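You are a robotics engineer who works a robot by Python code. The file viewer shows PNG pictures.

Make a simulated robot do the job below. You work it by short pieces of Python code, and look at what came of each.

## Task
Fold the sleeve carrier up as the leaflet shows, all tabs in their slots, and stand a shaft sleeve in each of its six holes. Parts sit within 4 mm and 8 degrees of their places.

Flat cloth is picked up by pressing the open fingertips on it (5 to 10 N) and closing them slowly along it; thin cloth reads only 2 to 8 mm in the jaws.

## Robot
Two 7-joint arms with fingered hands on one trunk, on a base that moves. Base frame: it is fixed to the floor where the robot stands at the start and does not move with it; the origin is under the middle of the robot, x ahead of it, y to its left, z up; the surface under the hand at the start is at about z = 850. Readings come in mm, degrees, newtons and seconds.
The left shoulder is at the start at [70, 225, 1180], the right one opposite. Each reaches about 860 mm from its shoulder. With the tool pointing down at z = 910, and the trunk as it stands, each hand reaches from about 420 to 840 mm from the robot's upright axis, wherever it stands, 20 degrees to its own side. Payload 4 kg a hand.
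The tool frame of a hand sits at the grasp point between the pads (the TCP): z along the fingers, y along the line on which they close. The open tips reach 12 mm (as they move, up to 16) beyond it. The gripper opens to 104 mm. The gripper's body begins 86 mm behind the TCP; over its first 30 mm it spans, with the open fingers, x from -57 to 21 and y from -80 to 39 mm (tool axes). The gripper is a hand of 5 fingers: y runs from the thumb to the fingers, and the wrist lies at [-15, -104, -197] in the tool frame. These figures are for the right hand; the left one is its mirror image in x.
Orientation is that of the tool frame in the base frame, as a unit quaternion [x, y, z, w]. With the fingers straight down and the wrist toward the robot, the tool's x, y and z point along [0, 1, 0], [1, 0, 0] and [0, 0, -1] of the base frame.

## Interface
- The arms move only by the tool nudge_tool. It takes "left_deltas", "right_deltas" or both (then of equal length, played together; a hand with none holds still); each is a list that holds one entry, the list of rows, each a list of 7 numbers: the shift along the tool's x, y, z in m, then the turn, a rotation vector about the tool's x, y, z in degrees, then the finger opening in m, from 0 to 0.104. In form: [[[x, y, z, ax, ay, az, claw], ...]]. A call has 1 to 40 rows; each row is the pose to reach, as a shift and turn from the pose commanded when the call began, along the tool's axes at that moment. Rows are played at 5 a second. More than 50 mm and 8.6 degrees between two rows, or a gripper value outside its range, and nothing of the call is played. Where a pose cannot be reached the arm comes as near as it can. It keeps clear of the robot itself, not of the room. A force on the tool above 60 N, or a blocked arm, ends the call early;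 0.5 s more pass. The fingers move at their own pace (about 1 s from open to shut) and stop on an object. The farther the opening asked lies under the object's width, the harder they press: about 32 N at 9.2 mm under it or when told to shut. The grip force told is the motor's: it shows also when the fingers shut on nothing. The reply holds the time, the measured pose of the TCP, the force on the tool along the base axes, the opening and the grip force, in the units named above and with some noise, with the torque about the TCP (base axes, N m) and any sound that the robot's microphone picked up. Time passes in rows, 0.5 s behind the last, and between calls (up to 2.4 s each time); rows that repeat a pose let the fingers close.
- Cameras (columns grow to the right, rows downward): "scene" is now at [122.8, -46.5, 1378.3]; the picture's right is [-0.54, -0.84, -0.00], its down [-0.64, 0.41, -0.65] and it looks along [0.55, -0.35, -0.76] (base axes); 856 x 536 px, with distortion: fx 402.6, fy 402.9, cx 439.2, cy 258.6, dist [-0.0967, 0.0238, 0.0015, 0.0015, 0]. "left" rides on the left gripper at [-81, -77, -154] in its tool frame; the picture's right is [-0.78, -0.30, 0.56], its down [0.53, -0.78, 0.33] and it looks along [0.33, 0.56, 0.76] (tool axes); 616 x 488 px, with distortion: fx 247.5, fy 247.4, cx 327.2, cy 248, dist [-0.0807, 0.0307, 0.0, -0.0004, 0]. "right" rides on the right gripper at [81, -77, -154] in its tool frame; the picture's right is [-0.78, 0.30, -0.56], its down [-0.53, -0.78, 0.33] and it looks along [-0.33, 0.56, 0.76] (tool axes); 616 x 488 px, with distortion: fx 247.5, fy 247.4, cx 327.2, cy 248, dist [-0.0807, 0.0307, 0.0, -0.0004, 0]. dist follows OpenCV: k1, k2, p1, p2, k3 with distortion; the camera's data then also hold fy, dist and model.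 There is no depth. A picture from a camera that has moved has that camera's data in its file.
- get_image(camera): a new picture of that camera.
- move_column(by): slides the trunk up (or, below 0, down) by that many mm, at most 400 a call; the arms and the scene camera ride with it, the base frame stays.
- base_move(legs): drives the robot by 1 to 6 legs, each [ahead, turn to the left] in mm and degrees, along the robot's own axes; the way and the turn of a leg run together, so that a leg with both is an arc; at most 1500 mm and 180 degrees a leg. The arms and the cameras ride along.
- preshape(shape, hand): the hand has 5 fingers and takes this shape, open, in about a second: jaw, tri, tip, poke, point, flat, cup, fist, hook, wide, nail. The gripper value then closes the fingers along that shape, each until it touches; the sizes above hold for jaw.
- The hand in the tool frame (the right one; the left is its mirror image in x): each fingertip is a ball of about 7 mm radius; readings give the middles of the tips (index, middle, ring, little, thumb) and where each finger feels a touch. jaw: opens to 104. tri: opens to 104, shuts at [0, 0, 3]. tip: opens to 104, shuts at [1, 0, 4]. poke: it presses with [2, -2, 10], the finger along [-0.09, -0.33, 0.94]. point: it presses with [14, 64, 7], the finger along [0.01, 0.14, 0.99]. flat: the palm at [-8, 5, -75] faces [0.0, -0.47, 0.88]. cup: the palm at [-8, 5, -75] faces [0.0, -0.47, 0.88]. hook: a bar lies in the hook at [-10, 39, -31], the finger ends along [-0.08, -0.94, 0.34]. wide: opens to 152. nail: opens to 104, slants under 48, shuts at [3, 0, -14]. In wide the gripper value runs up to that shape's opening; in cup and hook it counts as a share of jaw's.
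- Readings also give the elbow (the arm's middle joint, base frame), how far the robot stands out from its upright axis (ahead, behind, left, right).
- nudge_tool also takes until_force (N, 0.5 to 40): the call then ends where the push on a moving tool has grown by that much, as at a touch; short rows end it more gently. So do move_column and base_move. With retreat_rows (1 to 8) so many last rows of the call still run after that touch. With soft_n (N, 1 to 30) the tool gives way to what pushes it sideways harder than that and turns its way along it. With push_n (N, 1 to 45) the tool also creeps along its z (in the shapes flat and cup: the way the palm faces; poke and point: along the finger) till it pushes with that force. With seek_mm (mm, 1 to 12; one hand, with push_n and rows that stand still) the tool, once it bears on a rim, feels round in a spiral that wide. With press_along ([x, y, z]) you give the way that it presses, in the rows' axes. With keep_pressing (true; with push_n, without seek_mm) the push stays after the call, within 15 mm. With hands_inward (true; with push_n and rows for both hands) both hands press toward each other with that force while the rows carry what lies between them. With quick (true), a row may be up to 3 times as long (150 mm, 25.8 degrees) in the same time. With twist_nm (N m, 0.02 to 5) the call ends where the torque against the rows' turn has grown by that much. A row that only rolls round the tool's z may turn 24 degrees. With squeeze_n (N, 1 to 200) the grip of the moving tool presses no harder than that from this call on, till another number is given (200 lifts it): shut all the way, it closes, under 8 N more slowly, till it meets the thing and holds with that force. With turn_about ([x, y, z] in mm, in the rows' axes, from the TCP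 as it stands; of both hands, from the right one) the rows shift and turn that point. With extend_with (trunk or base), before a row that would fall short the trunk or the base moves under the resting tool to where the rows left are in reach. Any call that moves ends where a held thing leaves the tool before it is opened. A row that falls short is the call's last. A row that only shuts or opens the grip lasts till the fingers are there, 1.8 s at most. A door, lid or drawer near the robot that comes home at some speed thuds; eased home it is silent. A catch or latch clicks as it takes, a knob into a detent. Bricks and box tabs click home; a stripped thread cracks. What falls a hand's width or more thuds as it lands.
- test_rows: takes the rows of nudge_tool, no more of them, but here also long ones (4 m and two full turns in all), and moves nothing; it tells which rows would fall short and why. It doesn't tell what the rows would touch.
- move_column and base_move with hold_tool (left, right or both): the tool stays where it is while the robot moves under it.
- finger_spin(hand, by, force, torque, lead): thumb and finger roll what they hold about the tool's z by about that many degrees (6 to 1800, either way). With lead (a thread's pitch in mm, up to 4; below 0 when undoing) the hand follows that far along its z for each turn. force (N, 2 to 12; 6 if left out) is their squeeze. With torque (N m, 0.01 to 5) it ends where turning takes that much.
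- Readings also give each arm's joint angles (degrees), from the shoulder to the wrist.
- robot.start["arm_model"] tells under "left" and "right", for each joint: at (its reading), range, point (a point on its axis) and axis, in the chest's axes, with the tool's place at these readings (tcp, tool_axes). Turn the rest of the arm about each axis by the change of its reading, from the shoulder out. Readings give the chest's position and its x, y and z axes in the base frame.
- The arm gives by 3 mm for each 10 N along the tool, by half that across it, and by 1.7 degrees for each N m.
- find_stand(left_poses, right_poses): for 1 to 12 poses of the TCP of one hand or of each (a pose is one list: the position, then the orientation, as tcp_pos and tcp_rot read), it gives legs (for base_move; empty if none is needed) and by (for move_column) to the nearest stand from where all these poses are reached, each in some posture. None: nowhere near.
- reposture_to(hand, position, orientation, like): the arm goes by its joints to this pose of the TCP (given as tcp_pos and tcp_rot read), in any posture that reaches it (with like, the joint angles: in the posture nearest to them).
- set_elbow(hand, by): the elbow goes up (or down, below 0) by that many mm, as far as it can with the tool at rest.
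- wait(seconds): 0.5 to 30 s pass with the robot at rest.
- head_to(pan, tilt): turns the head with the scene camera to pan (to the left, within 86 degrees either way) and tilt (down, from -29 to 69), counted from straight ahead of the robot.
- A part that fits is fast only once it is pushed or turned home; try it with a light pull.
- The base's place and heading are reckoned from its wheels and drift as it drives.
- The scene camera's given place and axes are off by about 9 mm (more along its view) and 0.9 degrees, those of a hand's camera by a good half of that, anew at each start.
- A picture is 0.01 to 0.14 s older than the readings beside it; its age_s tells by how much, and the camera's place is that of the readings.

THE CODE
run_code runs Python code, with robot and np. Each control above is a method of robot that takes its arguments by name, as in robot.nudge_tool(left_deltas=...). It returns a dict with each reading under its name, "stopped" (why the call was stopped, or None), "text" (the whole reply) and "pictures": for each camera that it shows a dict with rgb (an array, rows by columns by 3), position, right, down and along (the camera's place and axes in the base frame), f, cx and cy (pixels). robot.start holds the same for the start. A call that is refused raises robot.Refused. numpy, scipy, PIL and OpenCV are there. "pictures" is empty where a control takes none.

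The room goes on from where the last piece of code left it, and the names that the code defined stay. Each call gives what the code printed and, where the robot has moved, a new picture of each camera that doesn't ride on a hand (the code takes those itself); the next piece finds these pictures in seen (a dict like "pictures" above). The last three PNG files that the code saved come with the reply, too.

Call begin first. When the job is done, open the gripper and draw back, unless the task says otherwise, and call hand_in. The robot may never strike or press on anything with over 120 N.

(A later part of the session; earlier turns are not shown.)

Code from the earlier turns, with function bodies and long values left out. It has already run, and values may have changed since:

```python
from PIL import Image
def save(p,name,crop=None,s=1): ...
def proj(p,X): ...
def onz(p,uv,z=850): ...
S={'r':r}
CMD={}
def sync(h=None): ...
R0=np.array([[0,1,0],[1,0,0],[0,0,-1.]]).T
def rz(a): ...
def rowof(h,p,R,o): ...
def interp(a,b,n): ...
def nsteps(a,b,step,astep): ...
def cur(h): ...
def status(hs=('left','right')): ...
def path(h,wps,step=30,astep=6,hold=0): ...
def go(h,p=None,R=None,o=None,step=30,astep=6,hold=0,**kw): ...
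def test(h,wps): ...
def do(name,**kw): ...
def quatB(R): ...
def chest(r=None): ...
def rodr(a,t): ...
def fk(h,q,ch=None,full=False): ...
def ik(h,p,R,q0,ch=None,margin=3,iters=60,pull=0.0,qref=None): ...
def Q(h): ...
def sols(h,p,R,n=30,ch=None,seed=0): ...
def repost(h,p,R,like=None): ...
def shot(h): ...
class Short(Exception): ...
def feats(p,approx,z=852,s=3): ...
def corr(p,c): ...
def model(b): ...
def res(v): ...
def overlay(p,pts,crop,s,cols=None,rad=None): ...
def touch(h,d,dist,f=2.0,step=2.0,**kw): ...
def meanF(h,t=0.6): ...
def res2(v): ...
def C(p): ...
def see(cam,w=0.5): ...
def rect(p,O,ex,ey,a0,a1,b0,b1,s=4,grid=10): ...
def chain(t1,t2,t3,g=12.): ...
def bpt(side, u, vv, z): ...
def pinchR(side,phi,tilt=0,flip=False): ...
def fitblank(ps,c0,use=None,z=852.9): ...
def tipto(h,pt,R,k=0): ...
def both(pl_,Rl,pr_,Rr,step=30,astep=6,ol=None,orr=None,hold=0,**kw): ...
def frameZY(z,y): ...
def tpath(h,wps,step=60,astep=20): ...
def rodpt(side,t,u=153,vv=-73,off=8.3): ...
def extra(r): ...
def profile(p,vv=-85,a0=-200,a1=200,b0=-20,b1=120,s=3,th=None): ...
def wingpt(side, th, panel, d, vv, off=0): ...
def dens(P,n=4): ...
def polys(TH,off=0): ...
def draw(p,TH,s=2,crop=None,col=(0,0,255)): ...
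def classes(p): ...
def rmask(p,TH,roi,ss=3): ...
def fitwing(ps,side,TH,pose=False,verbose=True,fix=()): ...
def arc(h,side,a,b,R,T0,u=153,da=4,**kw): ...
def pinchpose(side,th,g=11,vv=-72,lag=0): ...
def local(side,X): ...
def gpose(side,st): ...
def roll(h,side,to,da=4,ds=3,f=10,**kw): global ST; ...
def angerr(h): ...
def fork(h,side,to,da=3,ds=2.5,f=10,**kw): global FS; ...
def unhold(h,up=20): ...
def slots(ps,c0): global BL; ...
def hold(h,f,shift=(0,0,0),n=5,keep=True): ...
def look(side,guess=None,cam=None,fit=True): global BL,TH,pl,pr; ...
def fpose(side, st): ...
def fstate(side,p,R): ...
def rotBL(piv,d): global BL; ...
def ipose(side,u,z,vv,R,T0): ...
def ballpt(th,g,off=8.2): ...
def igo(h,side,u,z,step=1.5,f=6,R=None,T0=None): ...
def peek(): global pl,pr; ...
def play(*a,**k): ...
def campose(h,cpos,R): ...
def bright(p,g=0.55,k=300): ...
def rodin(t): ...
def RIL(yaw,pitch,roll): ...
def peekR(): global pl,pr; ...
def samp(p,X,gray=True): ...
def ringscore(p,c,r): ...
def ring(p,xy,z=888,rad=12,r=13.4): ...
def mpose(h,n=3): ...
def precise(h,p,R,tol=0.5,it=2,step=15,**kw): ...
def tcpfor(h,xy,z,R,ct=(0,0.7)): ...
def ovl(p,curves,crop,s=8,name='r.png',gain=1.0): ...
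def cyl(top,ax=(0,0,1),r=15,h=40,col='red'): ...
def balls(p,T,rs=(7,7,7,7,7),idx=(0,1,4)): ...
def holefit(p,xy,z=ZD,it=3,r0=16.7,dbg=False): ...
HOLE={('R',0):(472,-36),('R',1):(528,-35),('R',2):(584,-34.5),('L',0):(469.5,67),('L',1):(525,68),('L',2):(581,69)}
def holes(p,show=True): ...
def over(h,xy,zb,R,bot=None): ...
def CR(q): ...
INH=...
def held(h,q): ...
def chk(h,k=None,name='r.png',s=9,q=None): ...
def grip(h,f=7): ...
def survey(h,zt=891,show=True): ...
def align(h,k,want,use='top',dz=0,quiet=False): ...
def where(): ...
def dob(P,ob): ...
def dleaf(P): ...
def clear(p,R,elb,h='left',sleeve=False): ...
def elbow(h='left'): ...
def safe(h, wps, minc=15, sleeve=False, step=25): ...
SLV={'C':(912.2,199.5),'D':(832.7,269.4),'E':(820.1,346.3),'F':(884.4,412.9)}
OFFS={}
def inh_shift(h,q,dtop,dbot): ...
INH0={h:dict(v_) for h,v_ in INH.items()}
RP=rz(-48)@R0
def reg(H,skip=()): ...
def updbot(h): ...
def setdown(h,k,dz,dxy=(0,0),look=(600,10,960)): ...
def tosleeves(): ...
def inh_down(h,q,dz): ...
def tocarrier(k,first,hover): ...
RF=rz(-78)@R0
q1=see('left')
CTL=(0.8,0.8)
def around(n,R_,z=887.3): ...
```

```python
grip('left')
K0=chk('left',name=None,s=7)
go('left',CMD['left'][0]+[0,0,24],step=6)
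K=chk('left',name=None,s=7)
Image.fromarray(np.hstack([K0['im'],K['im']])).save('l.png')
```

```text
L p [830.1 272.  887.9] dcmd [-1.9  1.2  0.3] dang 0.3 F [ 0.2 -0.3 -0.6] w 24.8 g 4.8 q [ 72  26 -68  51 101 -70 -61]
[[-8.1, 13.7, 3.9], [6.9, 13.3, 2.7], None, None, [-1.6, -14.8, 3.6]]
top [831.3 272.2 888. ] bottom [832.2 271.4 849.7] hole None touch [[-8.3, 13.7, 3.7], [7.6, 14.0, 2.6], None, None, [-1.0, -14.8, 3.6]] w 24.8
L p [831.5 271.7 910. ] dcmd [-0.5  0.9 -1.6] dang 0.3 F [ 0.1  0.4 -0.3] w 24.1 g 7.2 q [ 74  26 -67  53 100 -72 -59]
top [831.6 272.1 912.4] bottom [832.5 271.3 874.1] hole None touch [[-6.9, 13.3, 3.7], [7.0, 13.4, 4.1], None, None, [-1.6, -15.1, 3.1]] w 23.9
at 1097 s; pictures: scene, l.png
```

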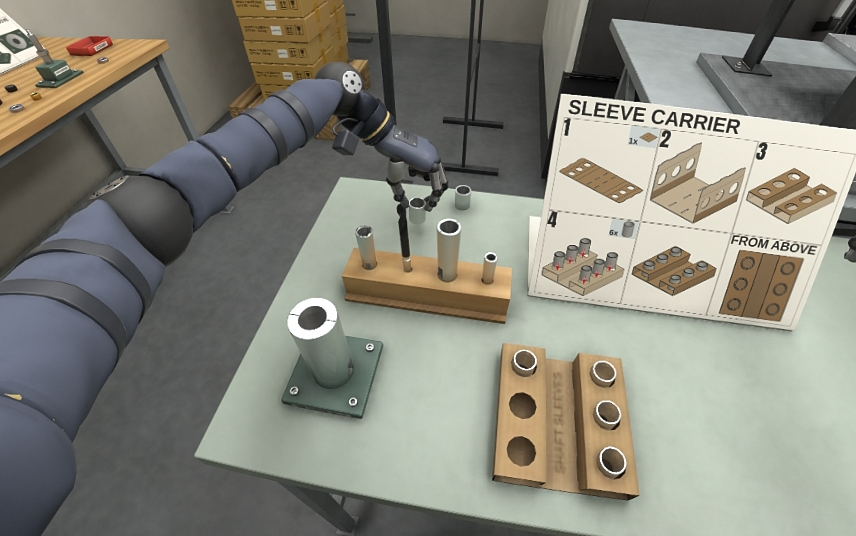

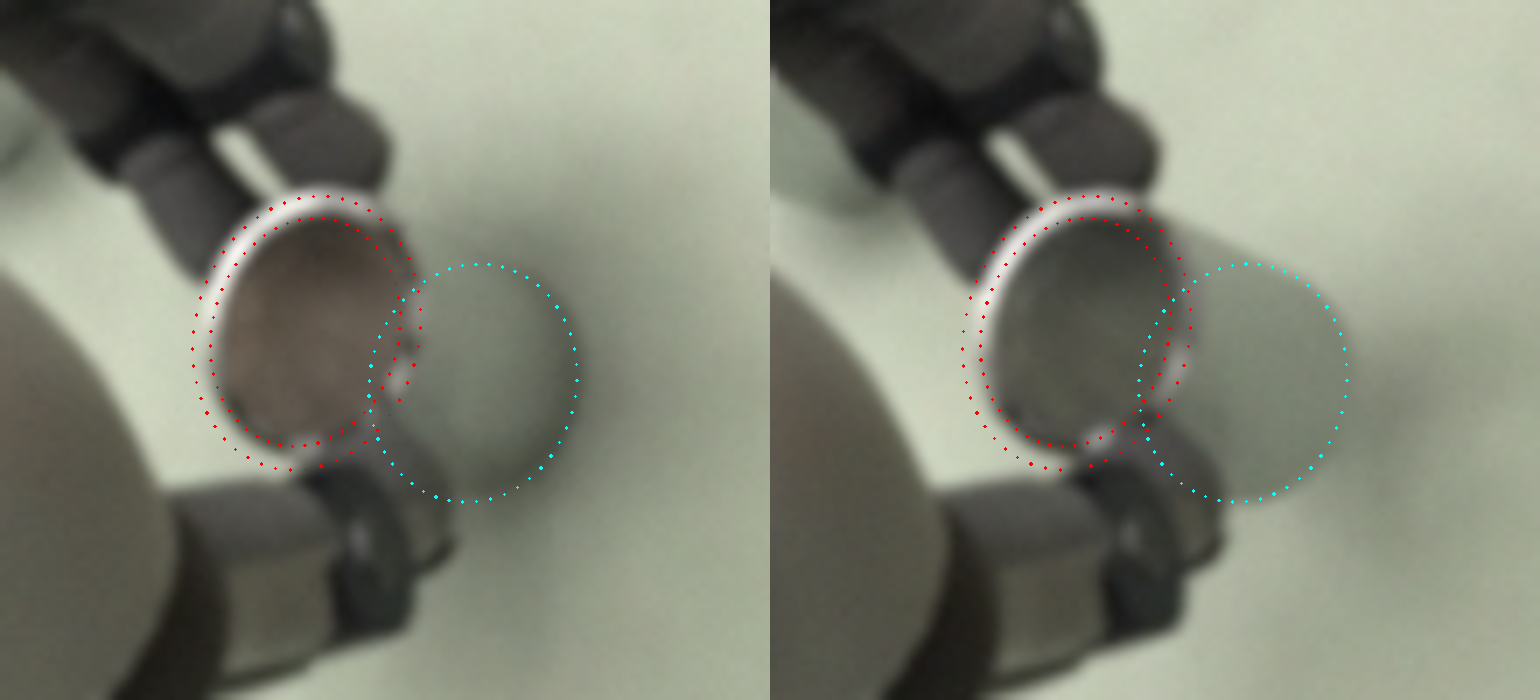

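```python
inh_shift('left',K['q'],(0.6,-0.5),(0.3,-0.2))
k=('L',1)
K=tocarrier(k,[((835,285,990),RF),((825,350,1085),rz(-62)@R0)],(575,40,965))
```

```text
moved [-0.6 -0.2  0. ] [-0.3 -0.1  0. ] tilt [-1.7  0.9]
clear (64, 'cam', 'drill', array([832., 271., 912.])) | every row is in reach
L p [ 728.6  340.6 1095.5] dcmd [-1.4  0.6  0.5] dang 0.3 F [ 0.4 -0.1 -1.3] w 24.8 g 6.6 q [ 90  55 -69 105  80 -76  25]
[ -4.52 130.93   0.1 ] None
clear (53, 'sleeve', 'pipe', array([ 559.,  288., 1086.])) | every row is in reach
L p [576.1  40.  964.9] dcmd [ 1.1  0.  -0.1] dang 0.3 F [-0.5  0.3 -1.5] w 24.1 g 7.0 q [ 81  13 -81  83  66 -62  24]
('R', 0) [469.6 -35.5] 17.5 40
('R', 1) [526.2 -34.3] 18.1 34
('R', 2) [580.3 -32.3] 17.3 43
('L', 0) [465.9  67.6] 16.7 72
('L', 1) [521.2  69.3] 16.6 72
('L', 2) [577.4  71.3] 17.5 43
reg n 2 shift [0.3 0.4] rot 0.02
clear (97, 'fing', 'small', array([575.,  40., 965.])) | every row is in reach
L p [522.3  72.1 944.9] dcmd [ 1.8  1.  -0.2] dang 0.2 F [ 0.3  0.3 -0.7] w 24.4 g 7.0 q [ 78  22 -82 100  60 -63  32]
L p [521.3  72.9 918.2] dcmd [ 0.8  1.8 -0.4] dang 0.3 F [ 0.5 -0.3 -0.1] w 24.4 g 6.7 q [ 75  22 -83  99  58 -61  32]
others 1 shift [0.4 0.3] own fit (array([521.3,  69.8]), 28)
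top [522.   71.5 918.7] bottom [523.4  71.5 880.5] hole [521.7  69.6] touch [[-8.3, 12.9, 2.6], [7.6, 12.5, 4.0], None, None, [-1.2, -15.0, 2.6]] w 24.4
at 1113 s; pictures: scene, l.png
```

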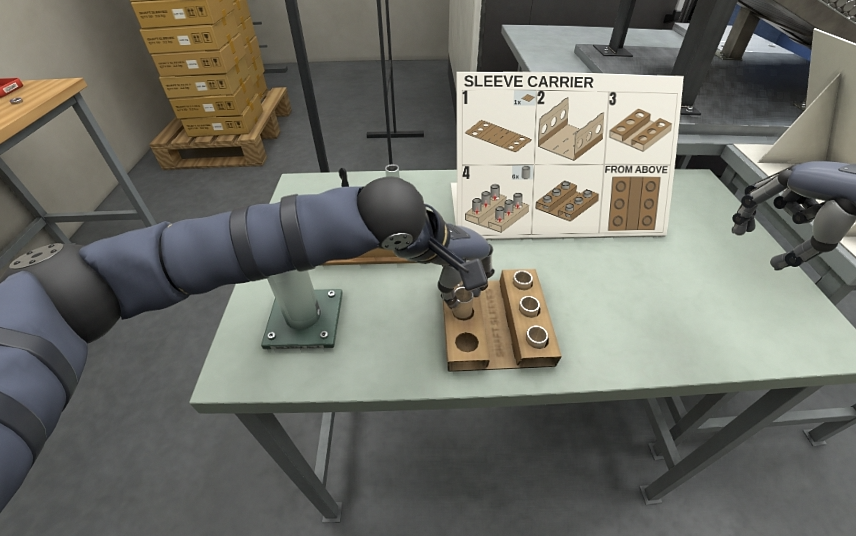

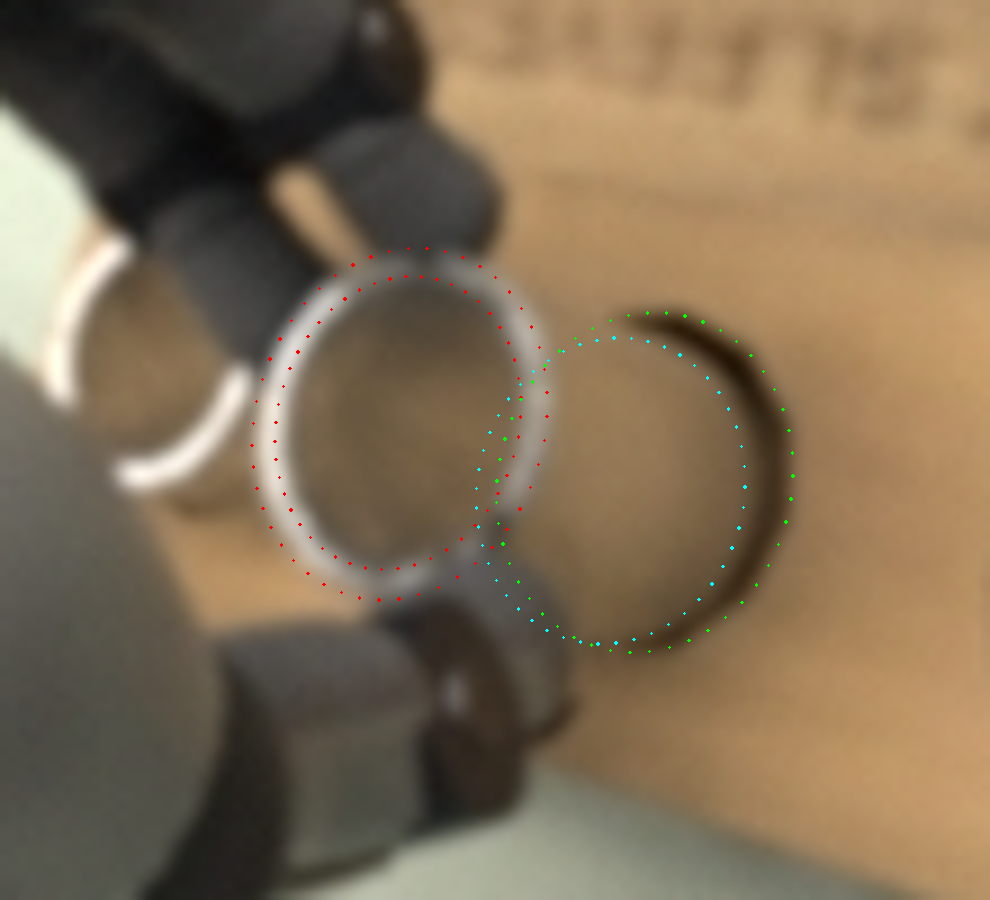

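```python
go('left',CMD['left'][0]+[-1.2,-2.0,0],hold=2,quiet=True)
K0=chk('left',k,name=None,s=7)
e=K0['hole']-K0['bot'][:2]-[-0.8,0]; print(e)
if np.abs(e).max()<1.3:
    r=go('left',CMD['left'][0]+[0,0,-10],step=1.5,until_force=3)
    if not r['stopped']:
        r=go('left',CMD['left'][0]+[0.3,0,-12],step=2.5,until_force=3)
K=chk('left',k,name=None,s=7)
Image.fromarray(np.hstack([K0['im'],K['im']])).save('l.png')
```

```text
others 1 shift [-0.2  0.1] own fit (array([520.5,  69.1]), 27)
top [520.2  68.4 918.3] bottom [521.6  68.4 880. ] hole [521.1  69.5] touch [[-8.0, 12.7, 4.1], [6.4, 11.6, 3.7], None, None, [-2.2, -14.4, 2.9]] w 23.9
[0.3  1.07]
L p [520.7  69.8 907.9] dcmd [ 1.4  0.8 -0.7] dang 0.2 F [-0.6 -0.6 -0.9] w 23.9 g 7.1 q [ 75  21 -84  99  57 -60  33]
L p [520.3  69.1 895.4] dcmd [ 0.7  0.  -1.2] dang 0.3 F [ 0.2 -0.3 -1.1] w 23.9 g 6.7 q [ 74  21 -85  98  56 -59  33]
others 1 shift [-0.1 -0.1] own fit None
top [520.6  68.4 895.7] bottom [522.   68.5 857.4] hole [521.2  69.2] touch [[-7.8, 13.3, 3.2], [6.8, 12.0, 4.6], None, None, [-1.9, -15.0, 3.3]] w 23.9
at 1118 s; pictures: scene, l.png
```

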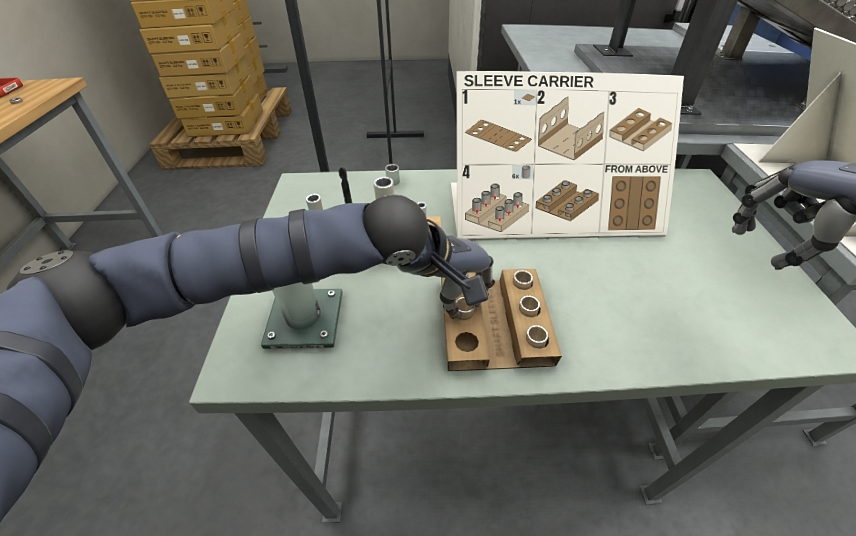

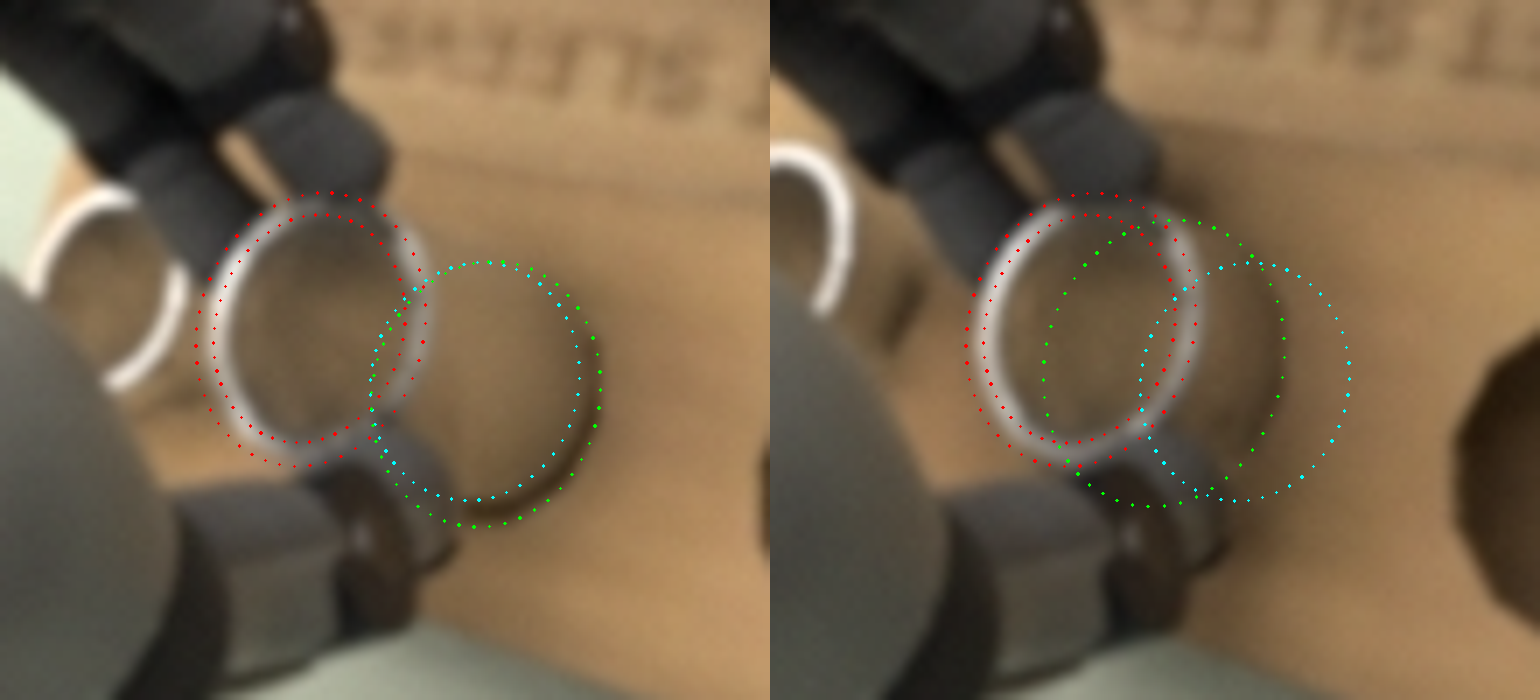

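```python
q_,o_=setdown('left',k,3.3,dxy=(0.4,0),look=(600,40,965)); save(q_,'l.png',crop=(250,100,616,440),s=3)
```

```text
L p [521.6  70.4 892.3] dcmd [ 1.6  1.3 -1. ] dang 0.3 F [-0.4  0.1 -0.6] w 24.3 g 7.2 q [ 73  21 -85  98  55 -58  33]
L p [520.6  70.1 892.3] dcmd [ 0.6  1.  -1. ] dang 0.3 F [-0.5 -0.   0. ] w 37.2 g 0.1 q [ 73  21 -85  98  55 -58  33]
touch None
('L', 1) off [ 0.1 -1. ] r 13.8 score 114 cam rel [-36. -28.]
('R', 1) off [0.9 1.7] r 13.8 score 123 cam rel [-40.  76.]
('R', 0) off [0.1 2. ] r 13.7 score 132 cam rel [16. 77.]
('L', 2) off [0.9 0.1] r 14.0 score 65 cam rel [-92. -30.]
('R', 2) off [-0.1  1.1] r 13.8 score 112 cam rel [-95.  74.]
n 1 scale 1 rot 0.0 shift [-0.9  0.4]
at 1125 s; pictures: scene, l.png
```

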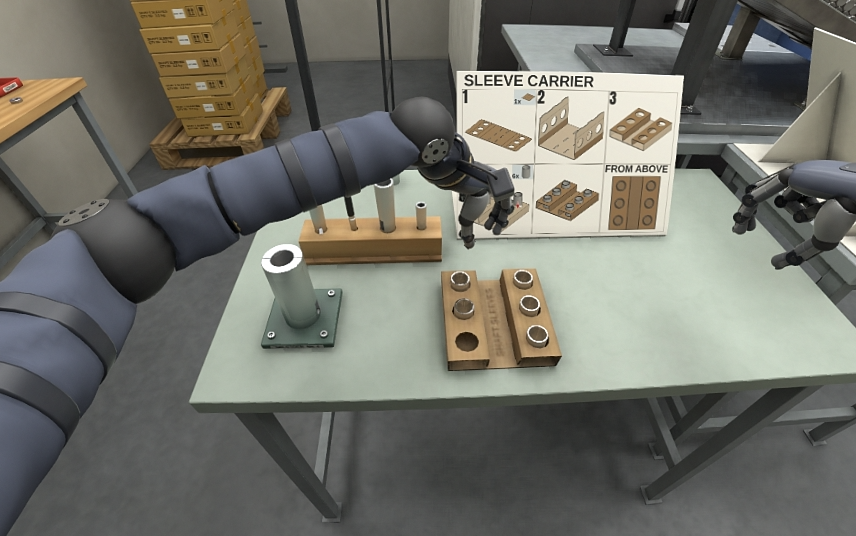

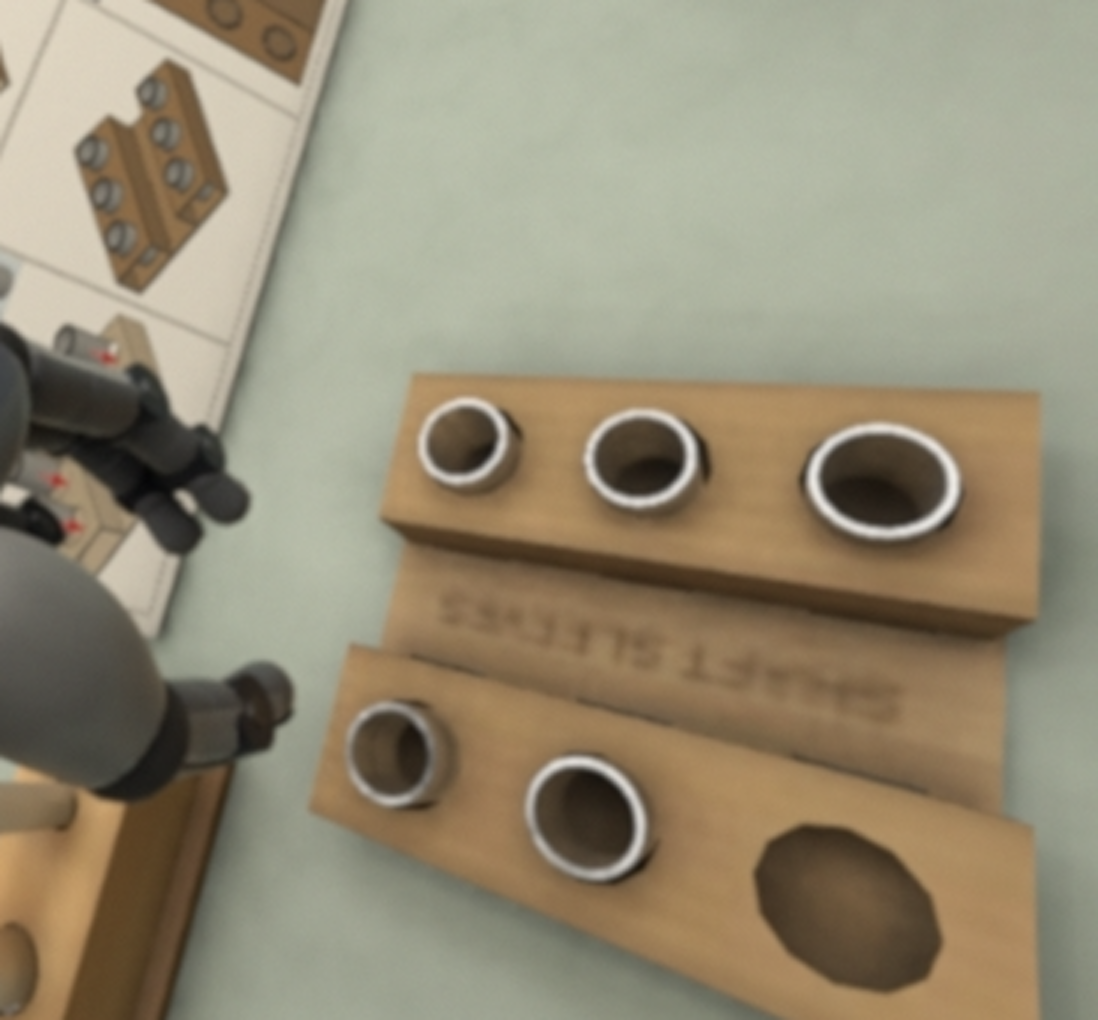

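```python
tosleeves()
do('head_to',pan=10,tilt=48)
f_=fk('left',np.array(S['r']['left_joint angles']),full=True); print(len(f_)); print(np.round(f_[2]),elbow())
```

```text
clear (77, 'thumb', 'pipe', array([ 560.,  264., 1086.])) | every row is in reach
L p [ 557.1  339.3 1094.8] dcmd [ 2.1 -0.7 -0.2] dang 0.2 F [-0.5 -0.  -0.7] w 46.0 g 0.0 q [ 88  55 -68 105  79 -77  25]
[167.63 126.11   0.2 ] None
4
[[ 236.  284. 1181.]
 [ 236.  354. 1181.]
 [ 293.  435. 1179.]
 [ 441.  613. 1182.]
 [ 515.  553. 1218.]
 [ 639.  399. 1291.]
 [ 669.  385. 1247.]] [ 444.45  611.75 1181.1 ]
at 1133 s; pictures: scene
```

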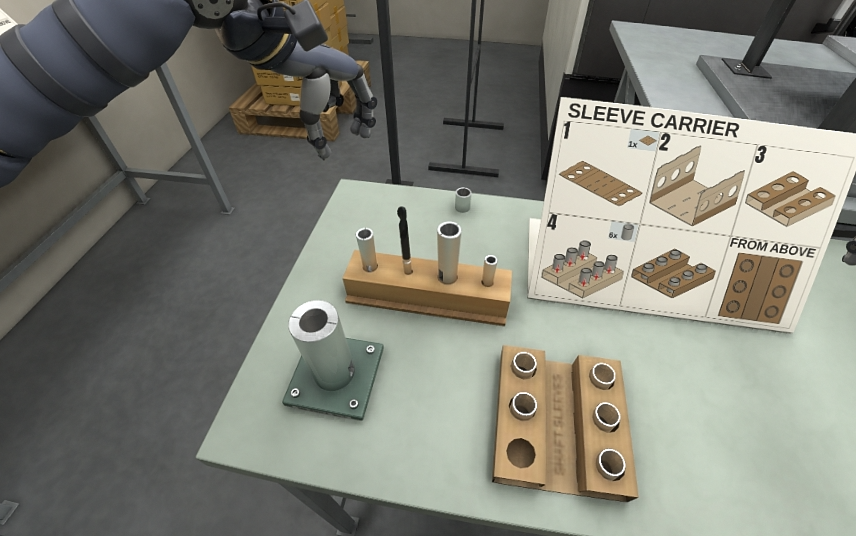

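```python
for yaw in (-55,-45,-35,-25):
    R_=rz(yaw)@R0; P_=np.array([*SLV['C'],887.])
    for q0_ in ([72,14,-70,46,75,-50,2.],[68,14,-55,46,60,-60,2.]):
        q_=ik('left',P_,R_,np.array(q0_)); el=fk('left',q_[0],full=True)[2][3]
        print(yaw,clear(P_,R_,el),np.round(el),np.round(q_[0]),round(float(q_[1]),1))
RF=rz(-38)@R0
print(tpath('left',[(np.array([860,300,1070.]),RF),(np.array([905,245,965.]),RF),(np.array([912,200,925.]),RF),(np.array([912,200,887.]),RF)]))
```

```text
-55 (43, 'forearm', 'drill') [ 561.  349. 1118.] [ 77.   2. -64.  18.  90. -59. -50.] 0.2
-55 (39, 'forearm', 'drill') [ 560.  345. 1113.] [ 76.   1. -50.  17.  76. -61. -51.] 0.0
-45 (44, 'forearm', 'drill') [ 556.  385. 1103.] [ 75.   9. -68.  34.  82. -54. -28.] 0.0
-45 (36, 'forearm', 'drill') [ 552.  377. 1087.] [ 71.   7. -54.  34.  69. -59. -29.] 0.1
-35 (39, 'forearm', 'drill') [ 553.  401. 1100.] [ 75.  11. -72.  42.  74. -52.  -9.] 0.0
-35 (30, 'forearm', 'drill') [ 548.  390. 1077.] [ 70.   9. -56.  42.  61. -57. -12.] 0.0
-25 (33, 'forearm', 'drill') [ 553.  408. 1102.] [ 75.  13. -76.  47.  66. -51.  10.] 0.1
-25 (22, 'forearm', 'drill') [ 546.  396. 1073.] [ 69.  10. -59.  47.  53. -57.   5.] 0.0
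every row is in reach
at 1133 s; pictures: scene
```

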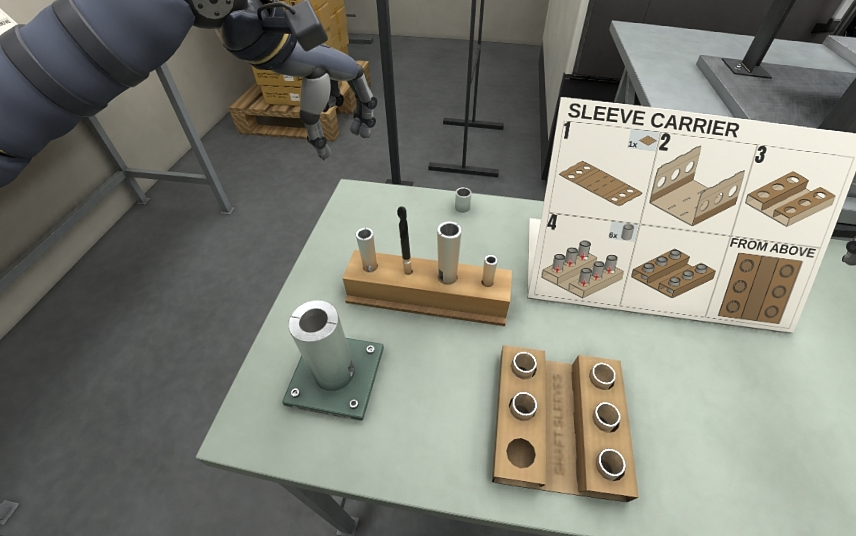

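```python
RF=rz(-40)@R0
safe('left',[((860,310,1075),RF),((908,248,965),RF)])
q1=see('left'); save(q1,'l.png',s=2)
c_,r_,s_=ring(q1,SLV['C'],z=888.5,rad=12); print(c_,r_,s_,elbow())
```

```text
clear (91, 'tip', 'drill', array([ 726.,  341., 1094.])) | every row is in reach
L p [908.8 247.2 967. ] dcmd [ 0.8 -0.8  2. ] dang 0.3 F [-0.  -0.8  0.7] w 46.0 g 0.0 q [ 80  19 -69  47  81 -60 -16]
[911.18 200.63 888.5 ] 13.970676185803796 89.47113145118135 [ 551.76  440.64 1136.6 ]
at 1136 s; pictures: scene, l.png
```

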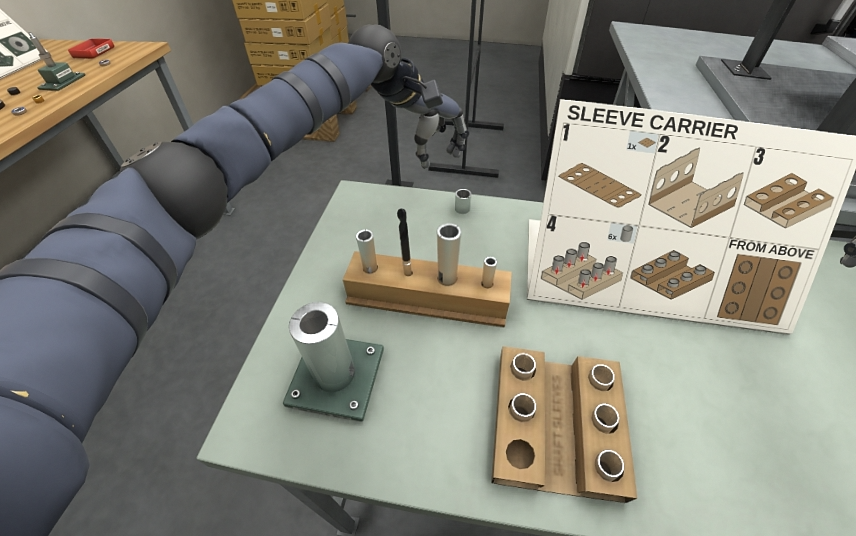

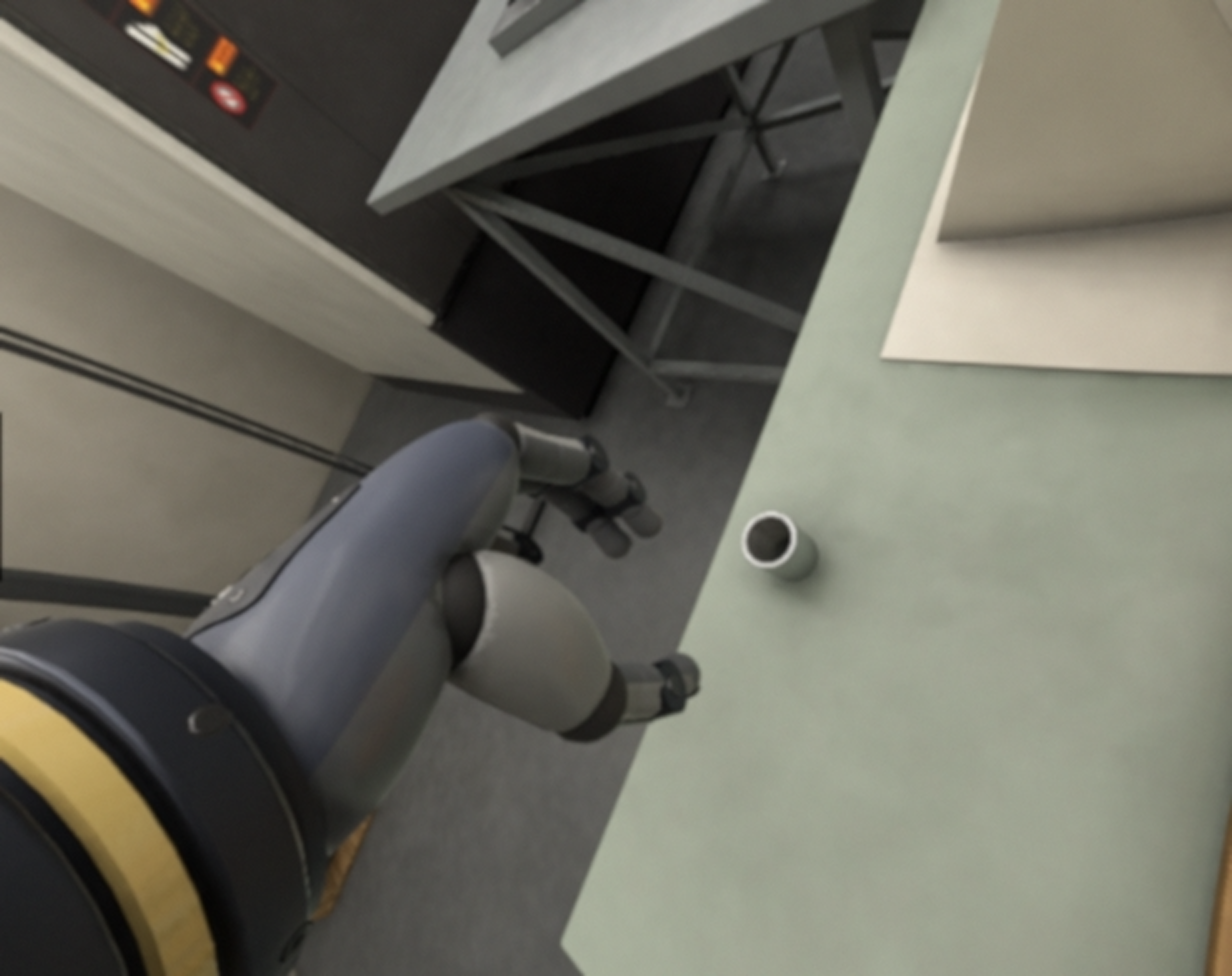

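```python
SLV['C']=tuple(c_[:2])
K=around('C',RF); print(elbow(),clear(*CMD['left'],elbow()))
```

```text
clear (68, 'forearm', 'drill', array([910., 201., 925.])) | every row is in reach
L p [912.5 199.6 924.6] dcmd [ 2.5 -0.9 -0.4] dang 0.2 F [-0.1  0.7  0.6] w 46.0 g 0.0 q [ 77  12 -70  41  78 -56 -16]
(43, 'forearm', 'drill')
L p [911.8 200.3 886.9] dcmd [ 1.7 -0.2 -0.4] dang 0.1 F [-0.  -1.1  0.6] w 46.0 g 0.1 q [ 75  11 -72  38  80 -52 -18]
top [912.3 200.1 889.7] bottom [913.6 200.2 851.4] hole None touch None w 46.0
corr [-1.1   0.58 -1.22]
top [910.9 200.  887.3] bottom [912.1 200.  849. ] hole None touch None w 46.0
[ 555.29  400.17 1103.3 ] (44, 'forearm', 'drill')
at 1141 s; pictures: scene, l.png
```

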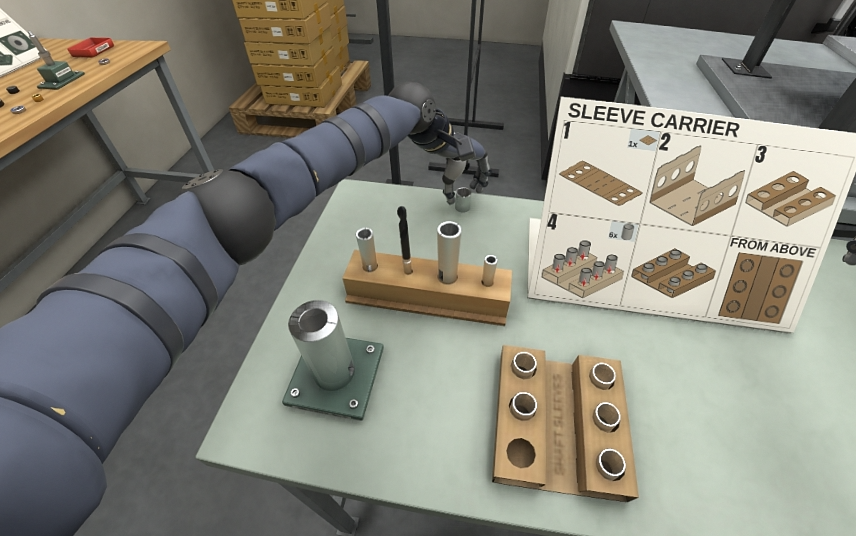

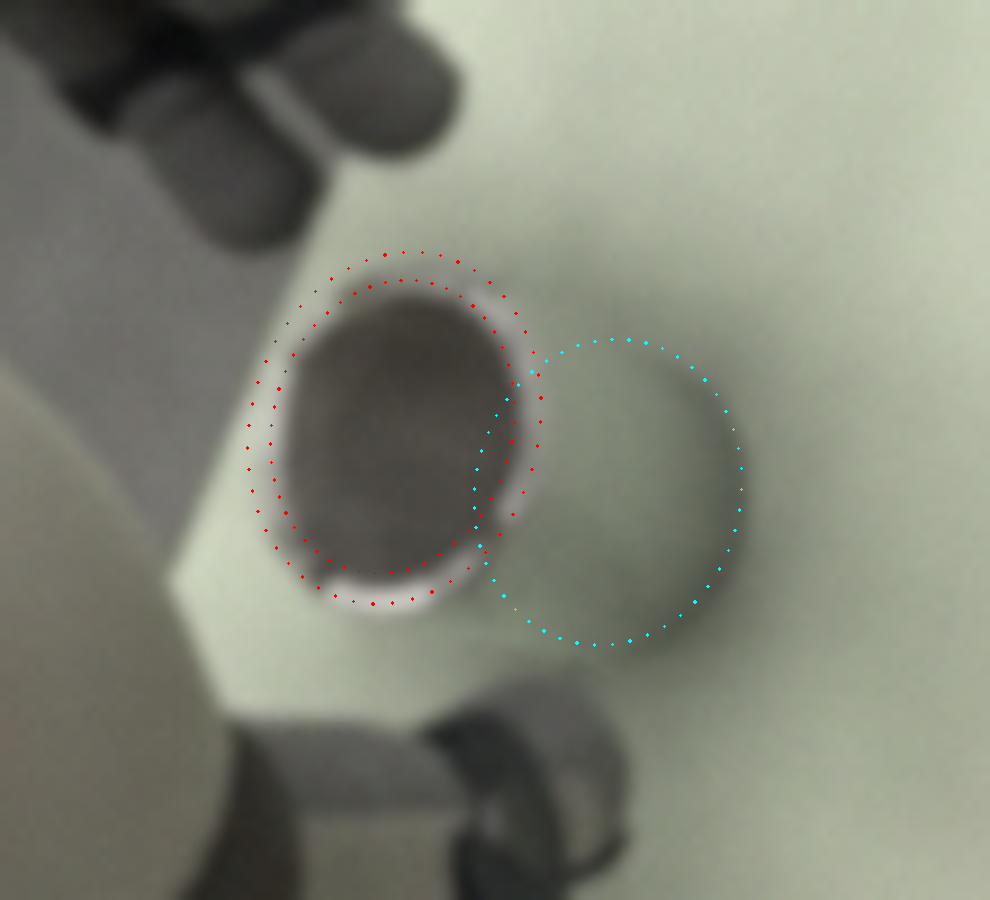

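```python
q=K['q']; uv=proj(q,K['top'][None])[0]+[0.7,1.3]; d=onz(q,uv,K['top'][2])-K['top']; print(d)
go('left',CMD['left'][0]+d+[0,0,0.5],hold=1,quiet=True)
grip('left')
K0=chk('left',name=None,s=7)
go('left',CMD['left'][0]+[0,0,24],step=6)
K=chk('left',name=None,s=7)
Image.fromarray(np.hstack([K0['im'],K['im']])).save('l.png')
```

```text
[-1.08  0.62  0.  ]
L p [909.8 200.6 887.5] dcmd [ 2.  -1.2  0.9] dang 0.1 F [-0.5 -0.8  0.4] w 25.1 g 7.0 q [ 75  12 -72  40  80 -52 -18]
[[-6.2, 13.5, 3.7], [6.3, 14.6, 4.0], None, None, [0.7, -14.1, 2.8]]
top [909.9 200.4 888. ] bottom [911.1 200.4 849.7] hole None touch [[-7.0, 14.1, 3.4], [6.0, 13.9, 4.1], None, None, [-0.3, -13.6, 3.7]] w 24.3
L p [910.4 201.8 910.1] dcmd [ 2.5  0.1 -0.5] dang 0.1 F [ 0.4 -0.1 -0.6] w 24.4 g 7.5 q [ 77  12 -72  42  80 -54 -16]
top [910.5 200.3 912.4] bottom [911.7 200.4 874.1] hole None touch [[-7.7, 14.2, 3.2], [6.6, 14.1, 3.2], None, None, [0.5, -14.4, 3.1]] w 24.4
at 1147 s; pictures: scene, l.png
```

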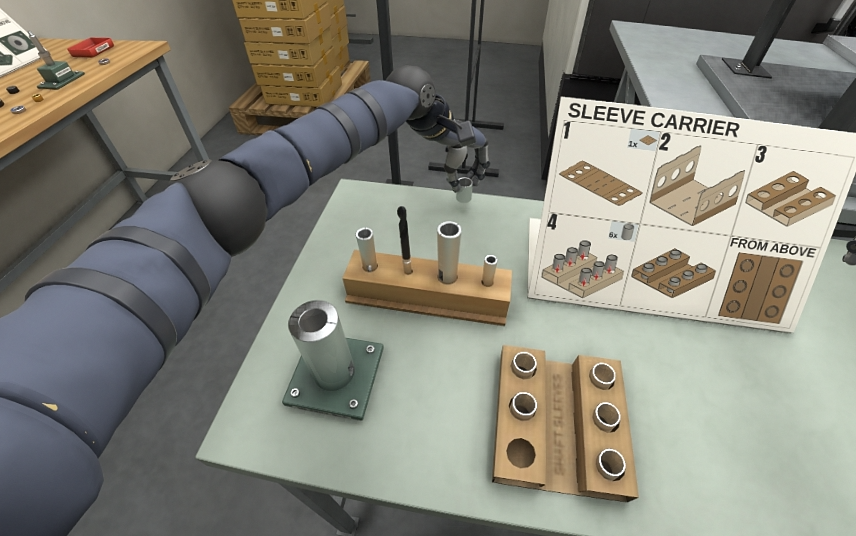

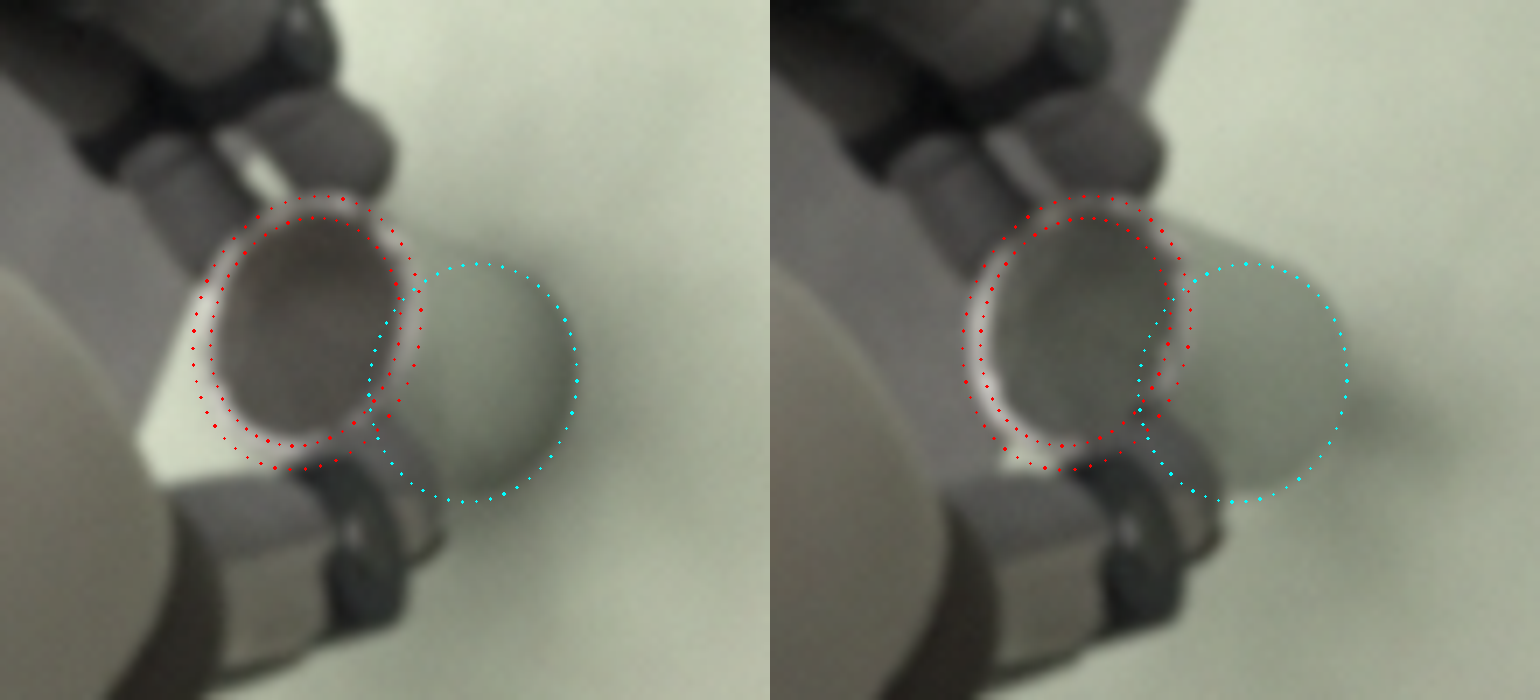

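```python
inh_shift('left',K['q'],(0.1,-0.8),(0.0,-0.8))
k=('L',0)
safe('left',[((905,215,990),RF),((860,300,1085),RF),((740,340,1095),rz(-25)@R0)],sleeve=True,step=18)
r=do('base_move',legs=[[-215,0]]); sync(); print(where(),r['stopped'])
do('head_to',pan=-2,tilt=45)
safe('left',[((530,150,1060),rz(-40)@R0),((520,50,965),RP)],sleeve=True,step=18)
q=see('left'); H=holes(q); reg(H); updbot('left')
safe('left',[(over('left',HOLE[k],910,RP),RP)],sleeve=True,step=15)
go('left',over('left',HOLE[k],882,RP),RP,step=6,hold=1)
K=chk('left',k,name='l.png')
```

```text
moved [ 0.3 -0.6  0. ] [ 0.4 -0.6  0. ] tilt [-2. -0.]
clear (58, 'forearm', 'drill', array([908., 202., 911.])) | every row is in reach
L p [ 742.4  338.9 1095.7] dcmd [ 2.4 -1.1  0.7] dang 0.3 F [-1.4  0.1 -0.5] w 23.6 g 6.8 q [ 88  53 -67 102  79 -77  23]
[-46.68 127.2    0.2 ] None
clear (51, 'sleeve', 'pipe', array([ 529.,  271., 1083.])) | every row is in reach
L p [519.9  49.2 965.8] dcmd [-0.1 -0.8  0.8] dang 0.2 F [ 0.8 -0.   0.2] w 25.1 g 6.9 q [ 79  15 -79  88  64 -64  26]
('R', 0) [469.8 -36.4] 17.8 26
('R', 1) [524.9 -34.4] 17.5 40
('R', 2) [579.9 -33. ] 17.3 42
('L', 0) [465.3  67. ] 16.6 72
('L', 1) [520.9  68.6] 17.4 44
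reg n 1 shift [-0.5 -0.6] rot 0.0
clear (131, 'fing', 'small', array([520.,  50., 965.])) | every row is in reach
L p [464.2  69.5 948.3] dcmd [ 0.7 -0.1  1.1] dang 0.3 F [-0.4 -0.9 -0.8] w 24.5 g 7.1 q [ 76  22 -80 103  58 -66  34]
L p [463.6  69.1 919. ] dcmd [ 0.  -0.5 -0.2] dang 0.3 F [ 0.1  0.1 -0.8] w 24.7 g 7.3 q [ 74  22 -82 102  56 -63  34]
others 0 shift [0. 0.] own fit (array([466.6,  67.1]), 28)
top [464.2  67.5 920.2] bottom [465.6  67.3 881.9] hole [465.3  67. ] touch [[-6.4, 14.1, 4.2], [6.3, 14.2, 3.4], None, None, [0.4, -14.9, 2.8]] w 24.7
at 1164 s; pictures: scene, l.png
```

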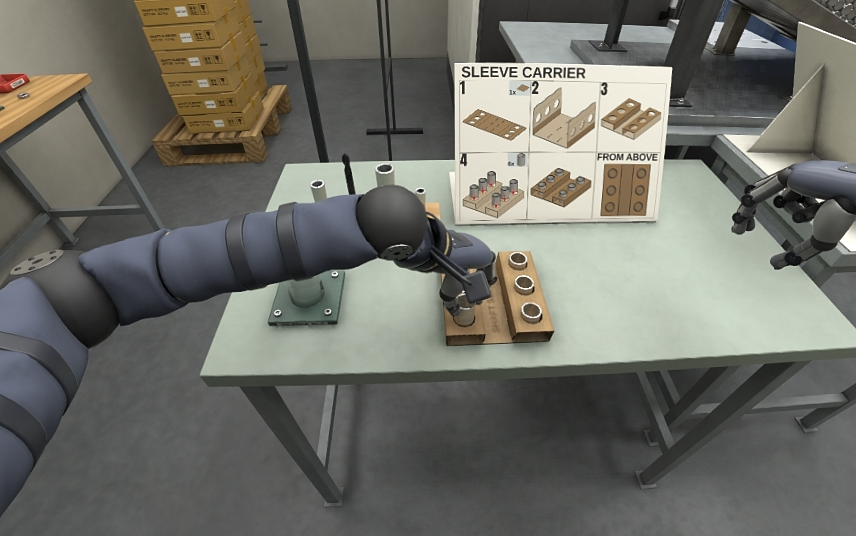

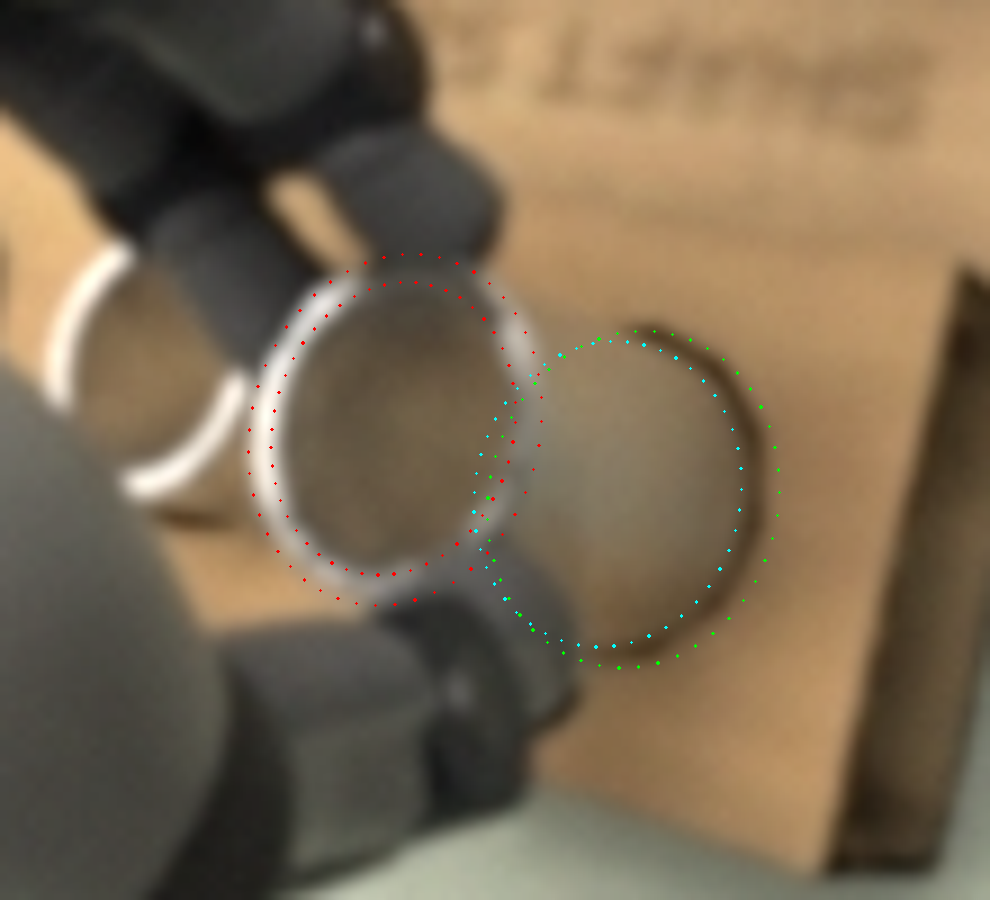

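```python
HOLE[k]=(466.6,67.1)
go('left',CMD['left'][0]+[0.8,-0.5,-1.5],hold=1,quiet=True)
r=go('left',CMD['left'][0]+[0,0,-10],step=1.5,until_force=3)
K0=chk('left',k,name=None,s=7)
if not r['stopped']:
    r=go('left',CMD['left'][0]+[0.3,0,-12],step=2.5,until_force=3)
K=chk('left',k,name=None,s=7)
Image.fromarray(np.hstack([K0['im'],K['im']])).save('l.png')
```

```text
L p [464.8  68.4 907.7] dcmd [ 0.4 -0.7  0. ] dang 0.4 F [ 0.1 -0.3  0. ] w 24.0 g 7.0 q [ 73  22 -82 102  54 -62  34]
others 0 shift [0. 0.] own fit (array([465.9,  69.1]), 21)
top [464.5  68.9 909.8] bottom [466.   68.7 871.6] hole [466.6  67.1] touch [[-6.3, 13.9, 3.3], [6.1, 14.1, 4.4], None, None, [0.2, -13.7, 3.7]] w 24.0
L p [465.6  68.7 895.4] dcmd [ 1.  -0.4 -0.3] dang 0.3 F [0.7 0.6 0. ] w 24.0 g 7.0 q [ 71  22 -83 101  53 -61  34]
others 0 shift [0. 0.] own fit (array([467.8,  67.5]), 12)
top [466.2  67.  895.7] bottom [467.5  66.7 857.4] hole [466.6  67.1] touch [[-6.8, 14.4, 4.2], [5.8, 14.8, 4.1], None, None, [0.1, -14.0, 2.4]] w 24.0
at 1168 s; pictures: scene, l.png
```

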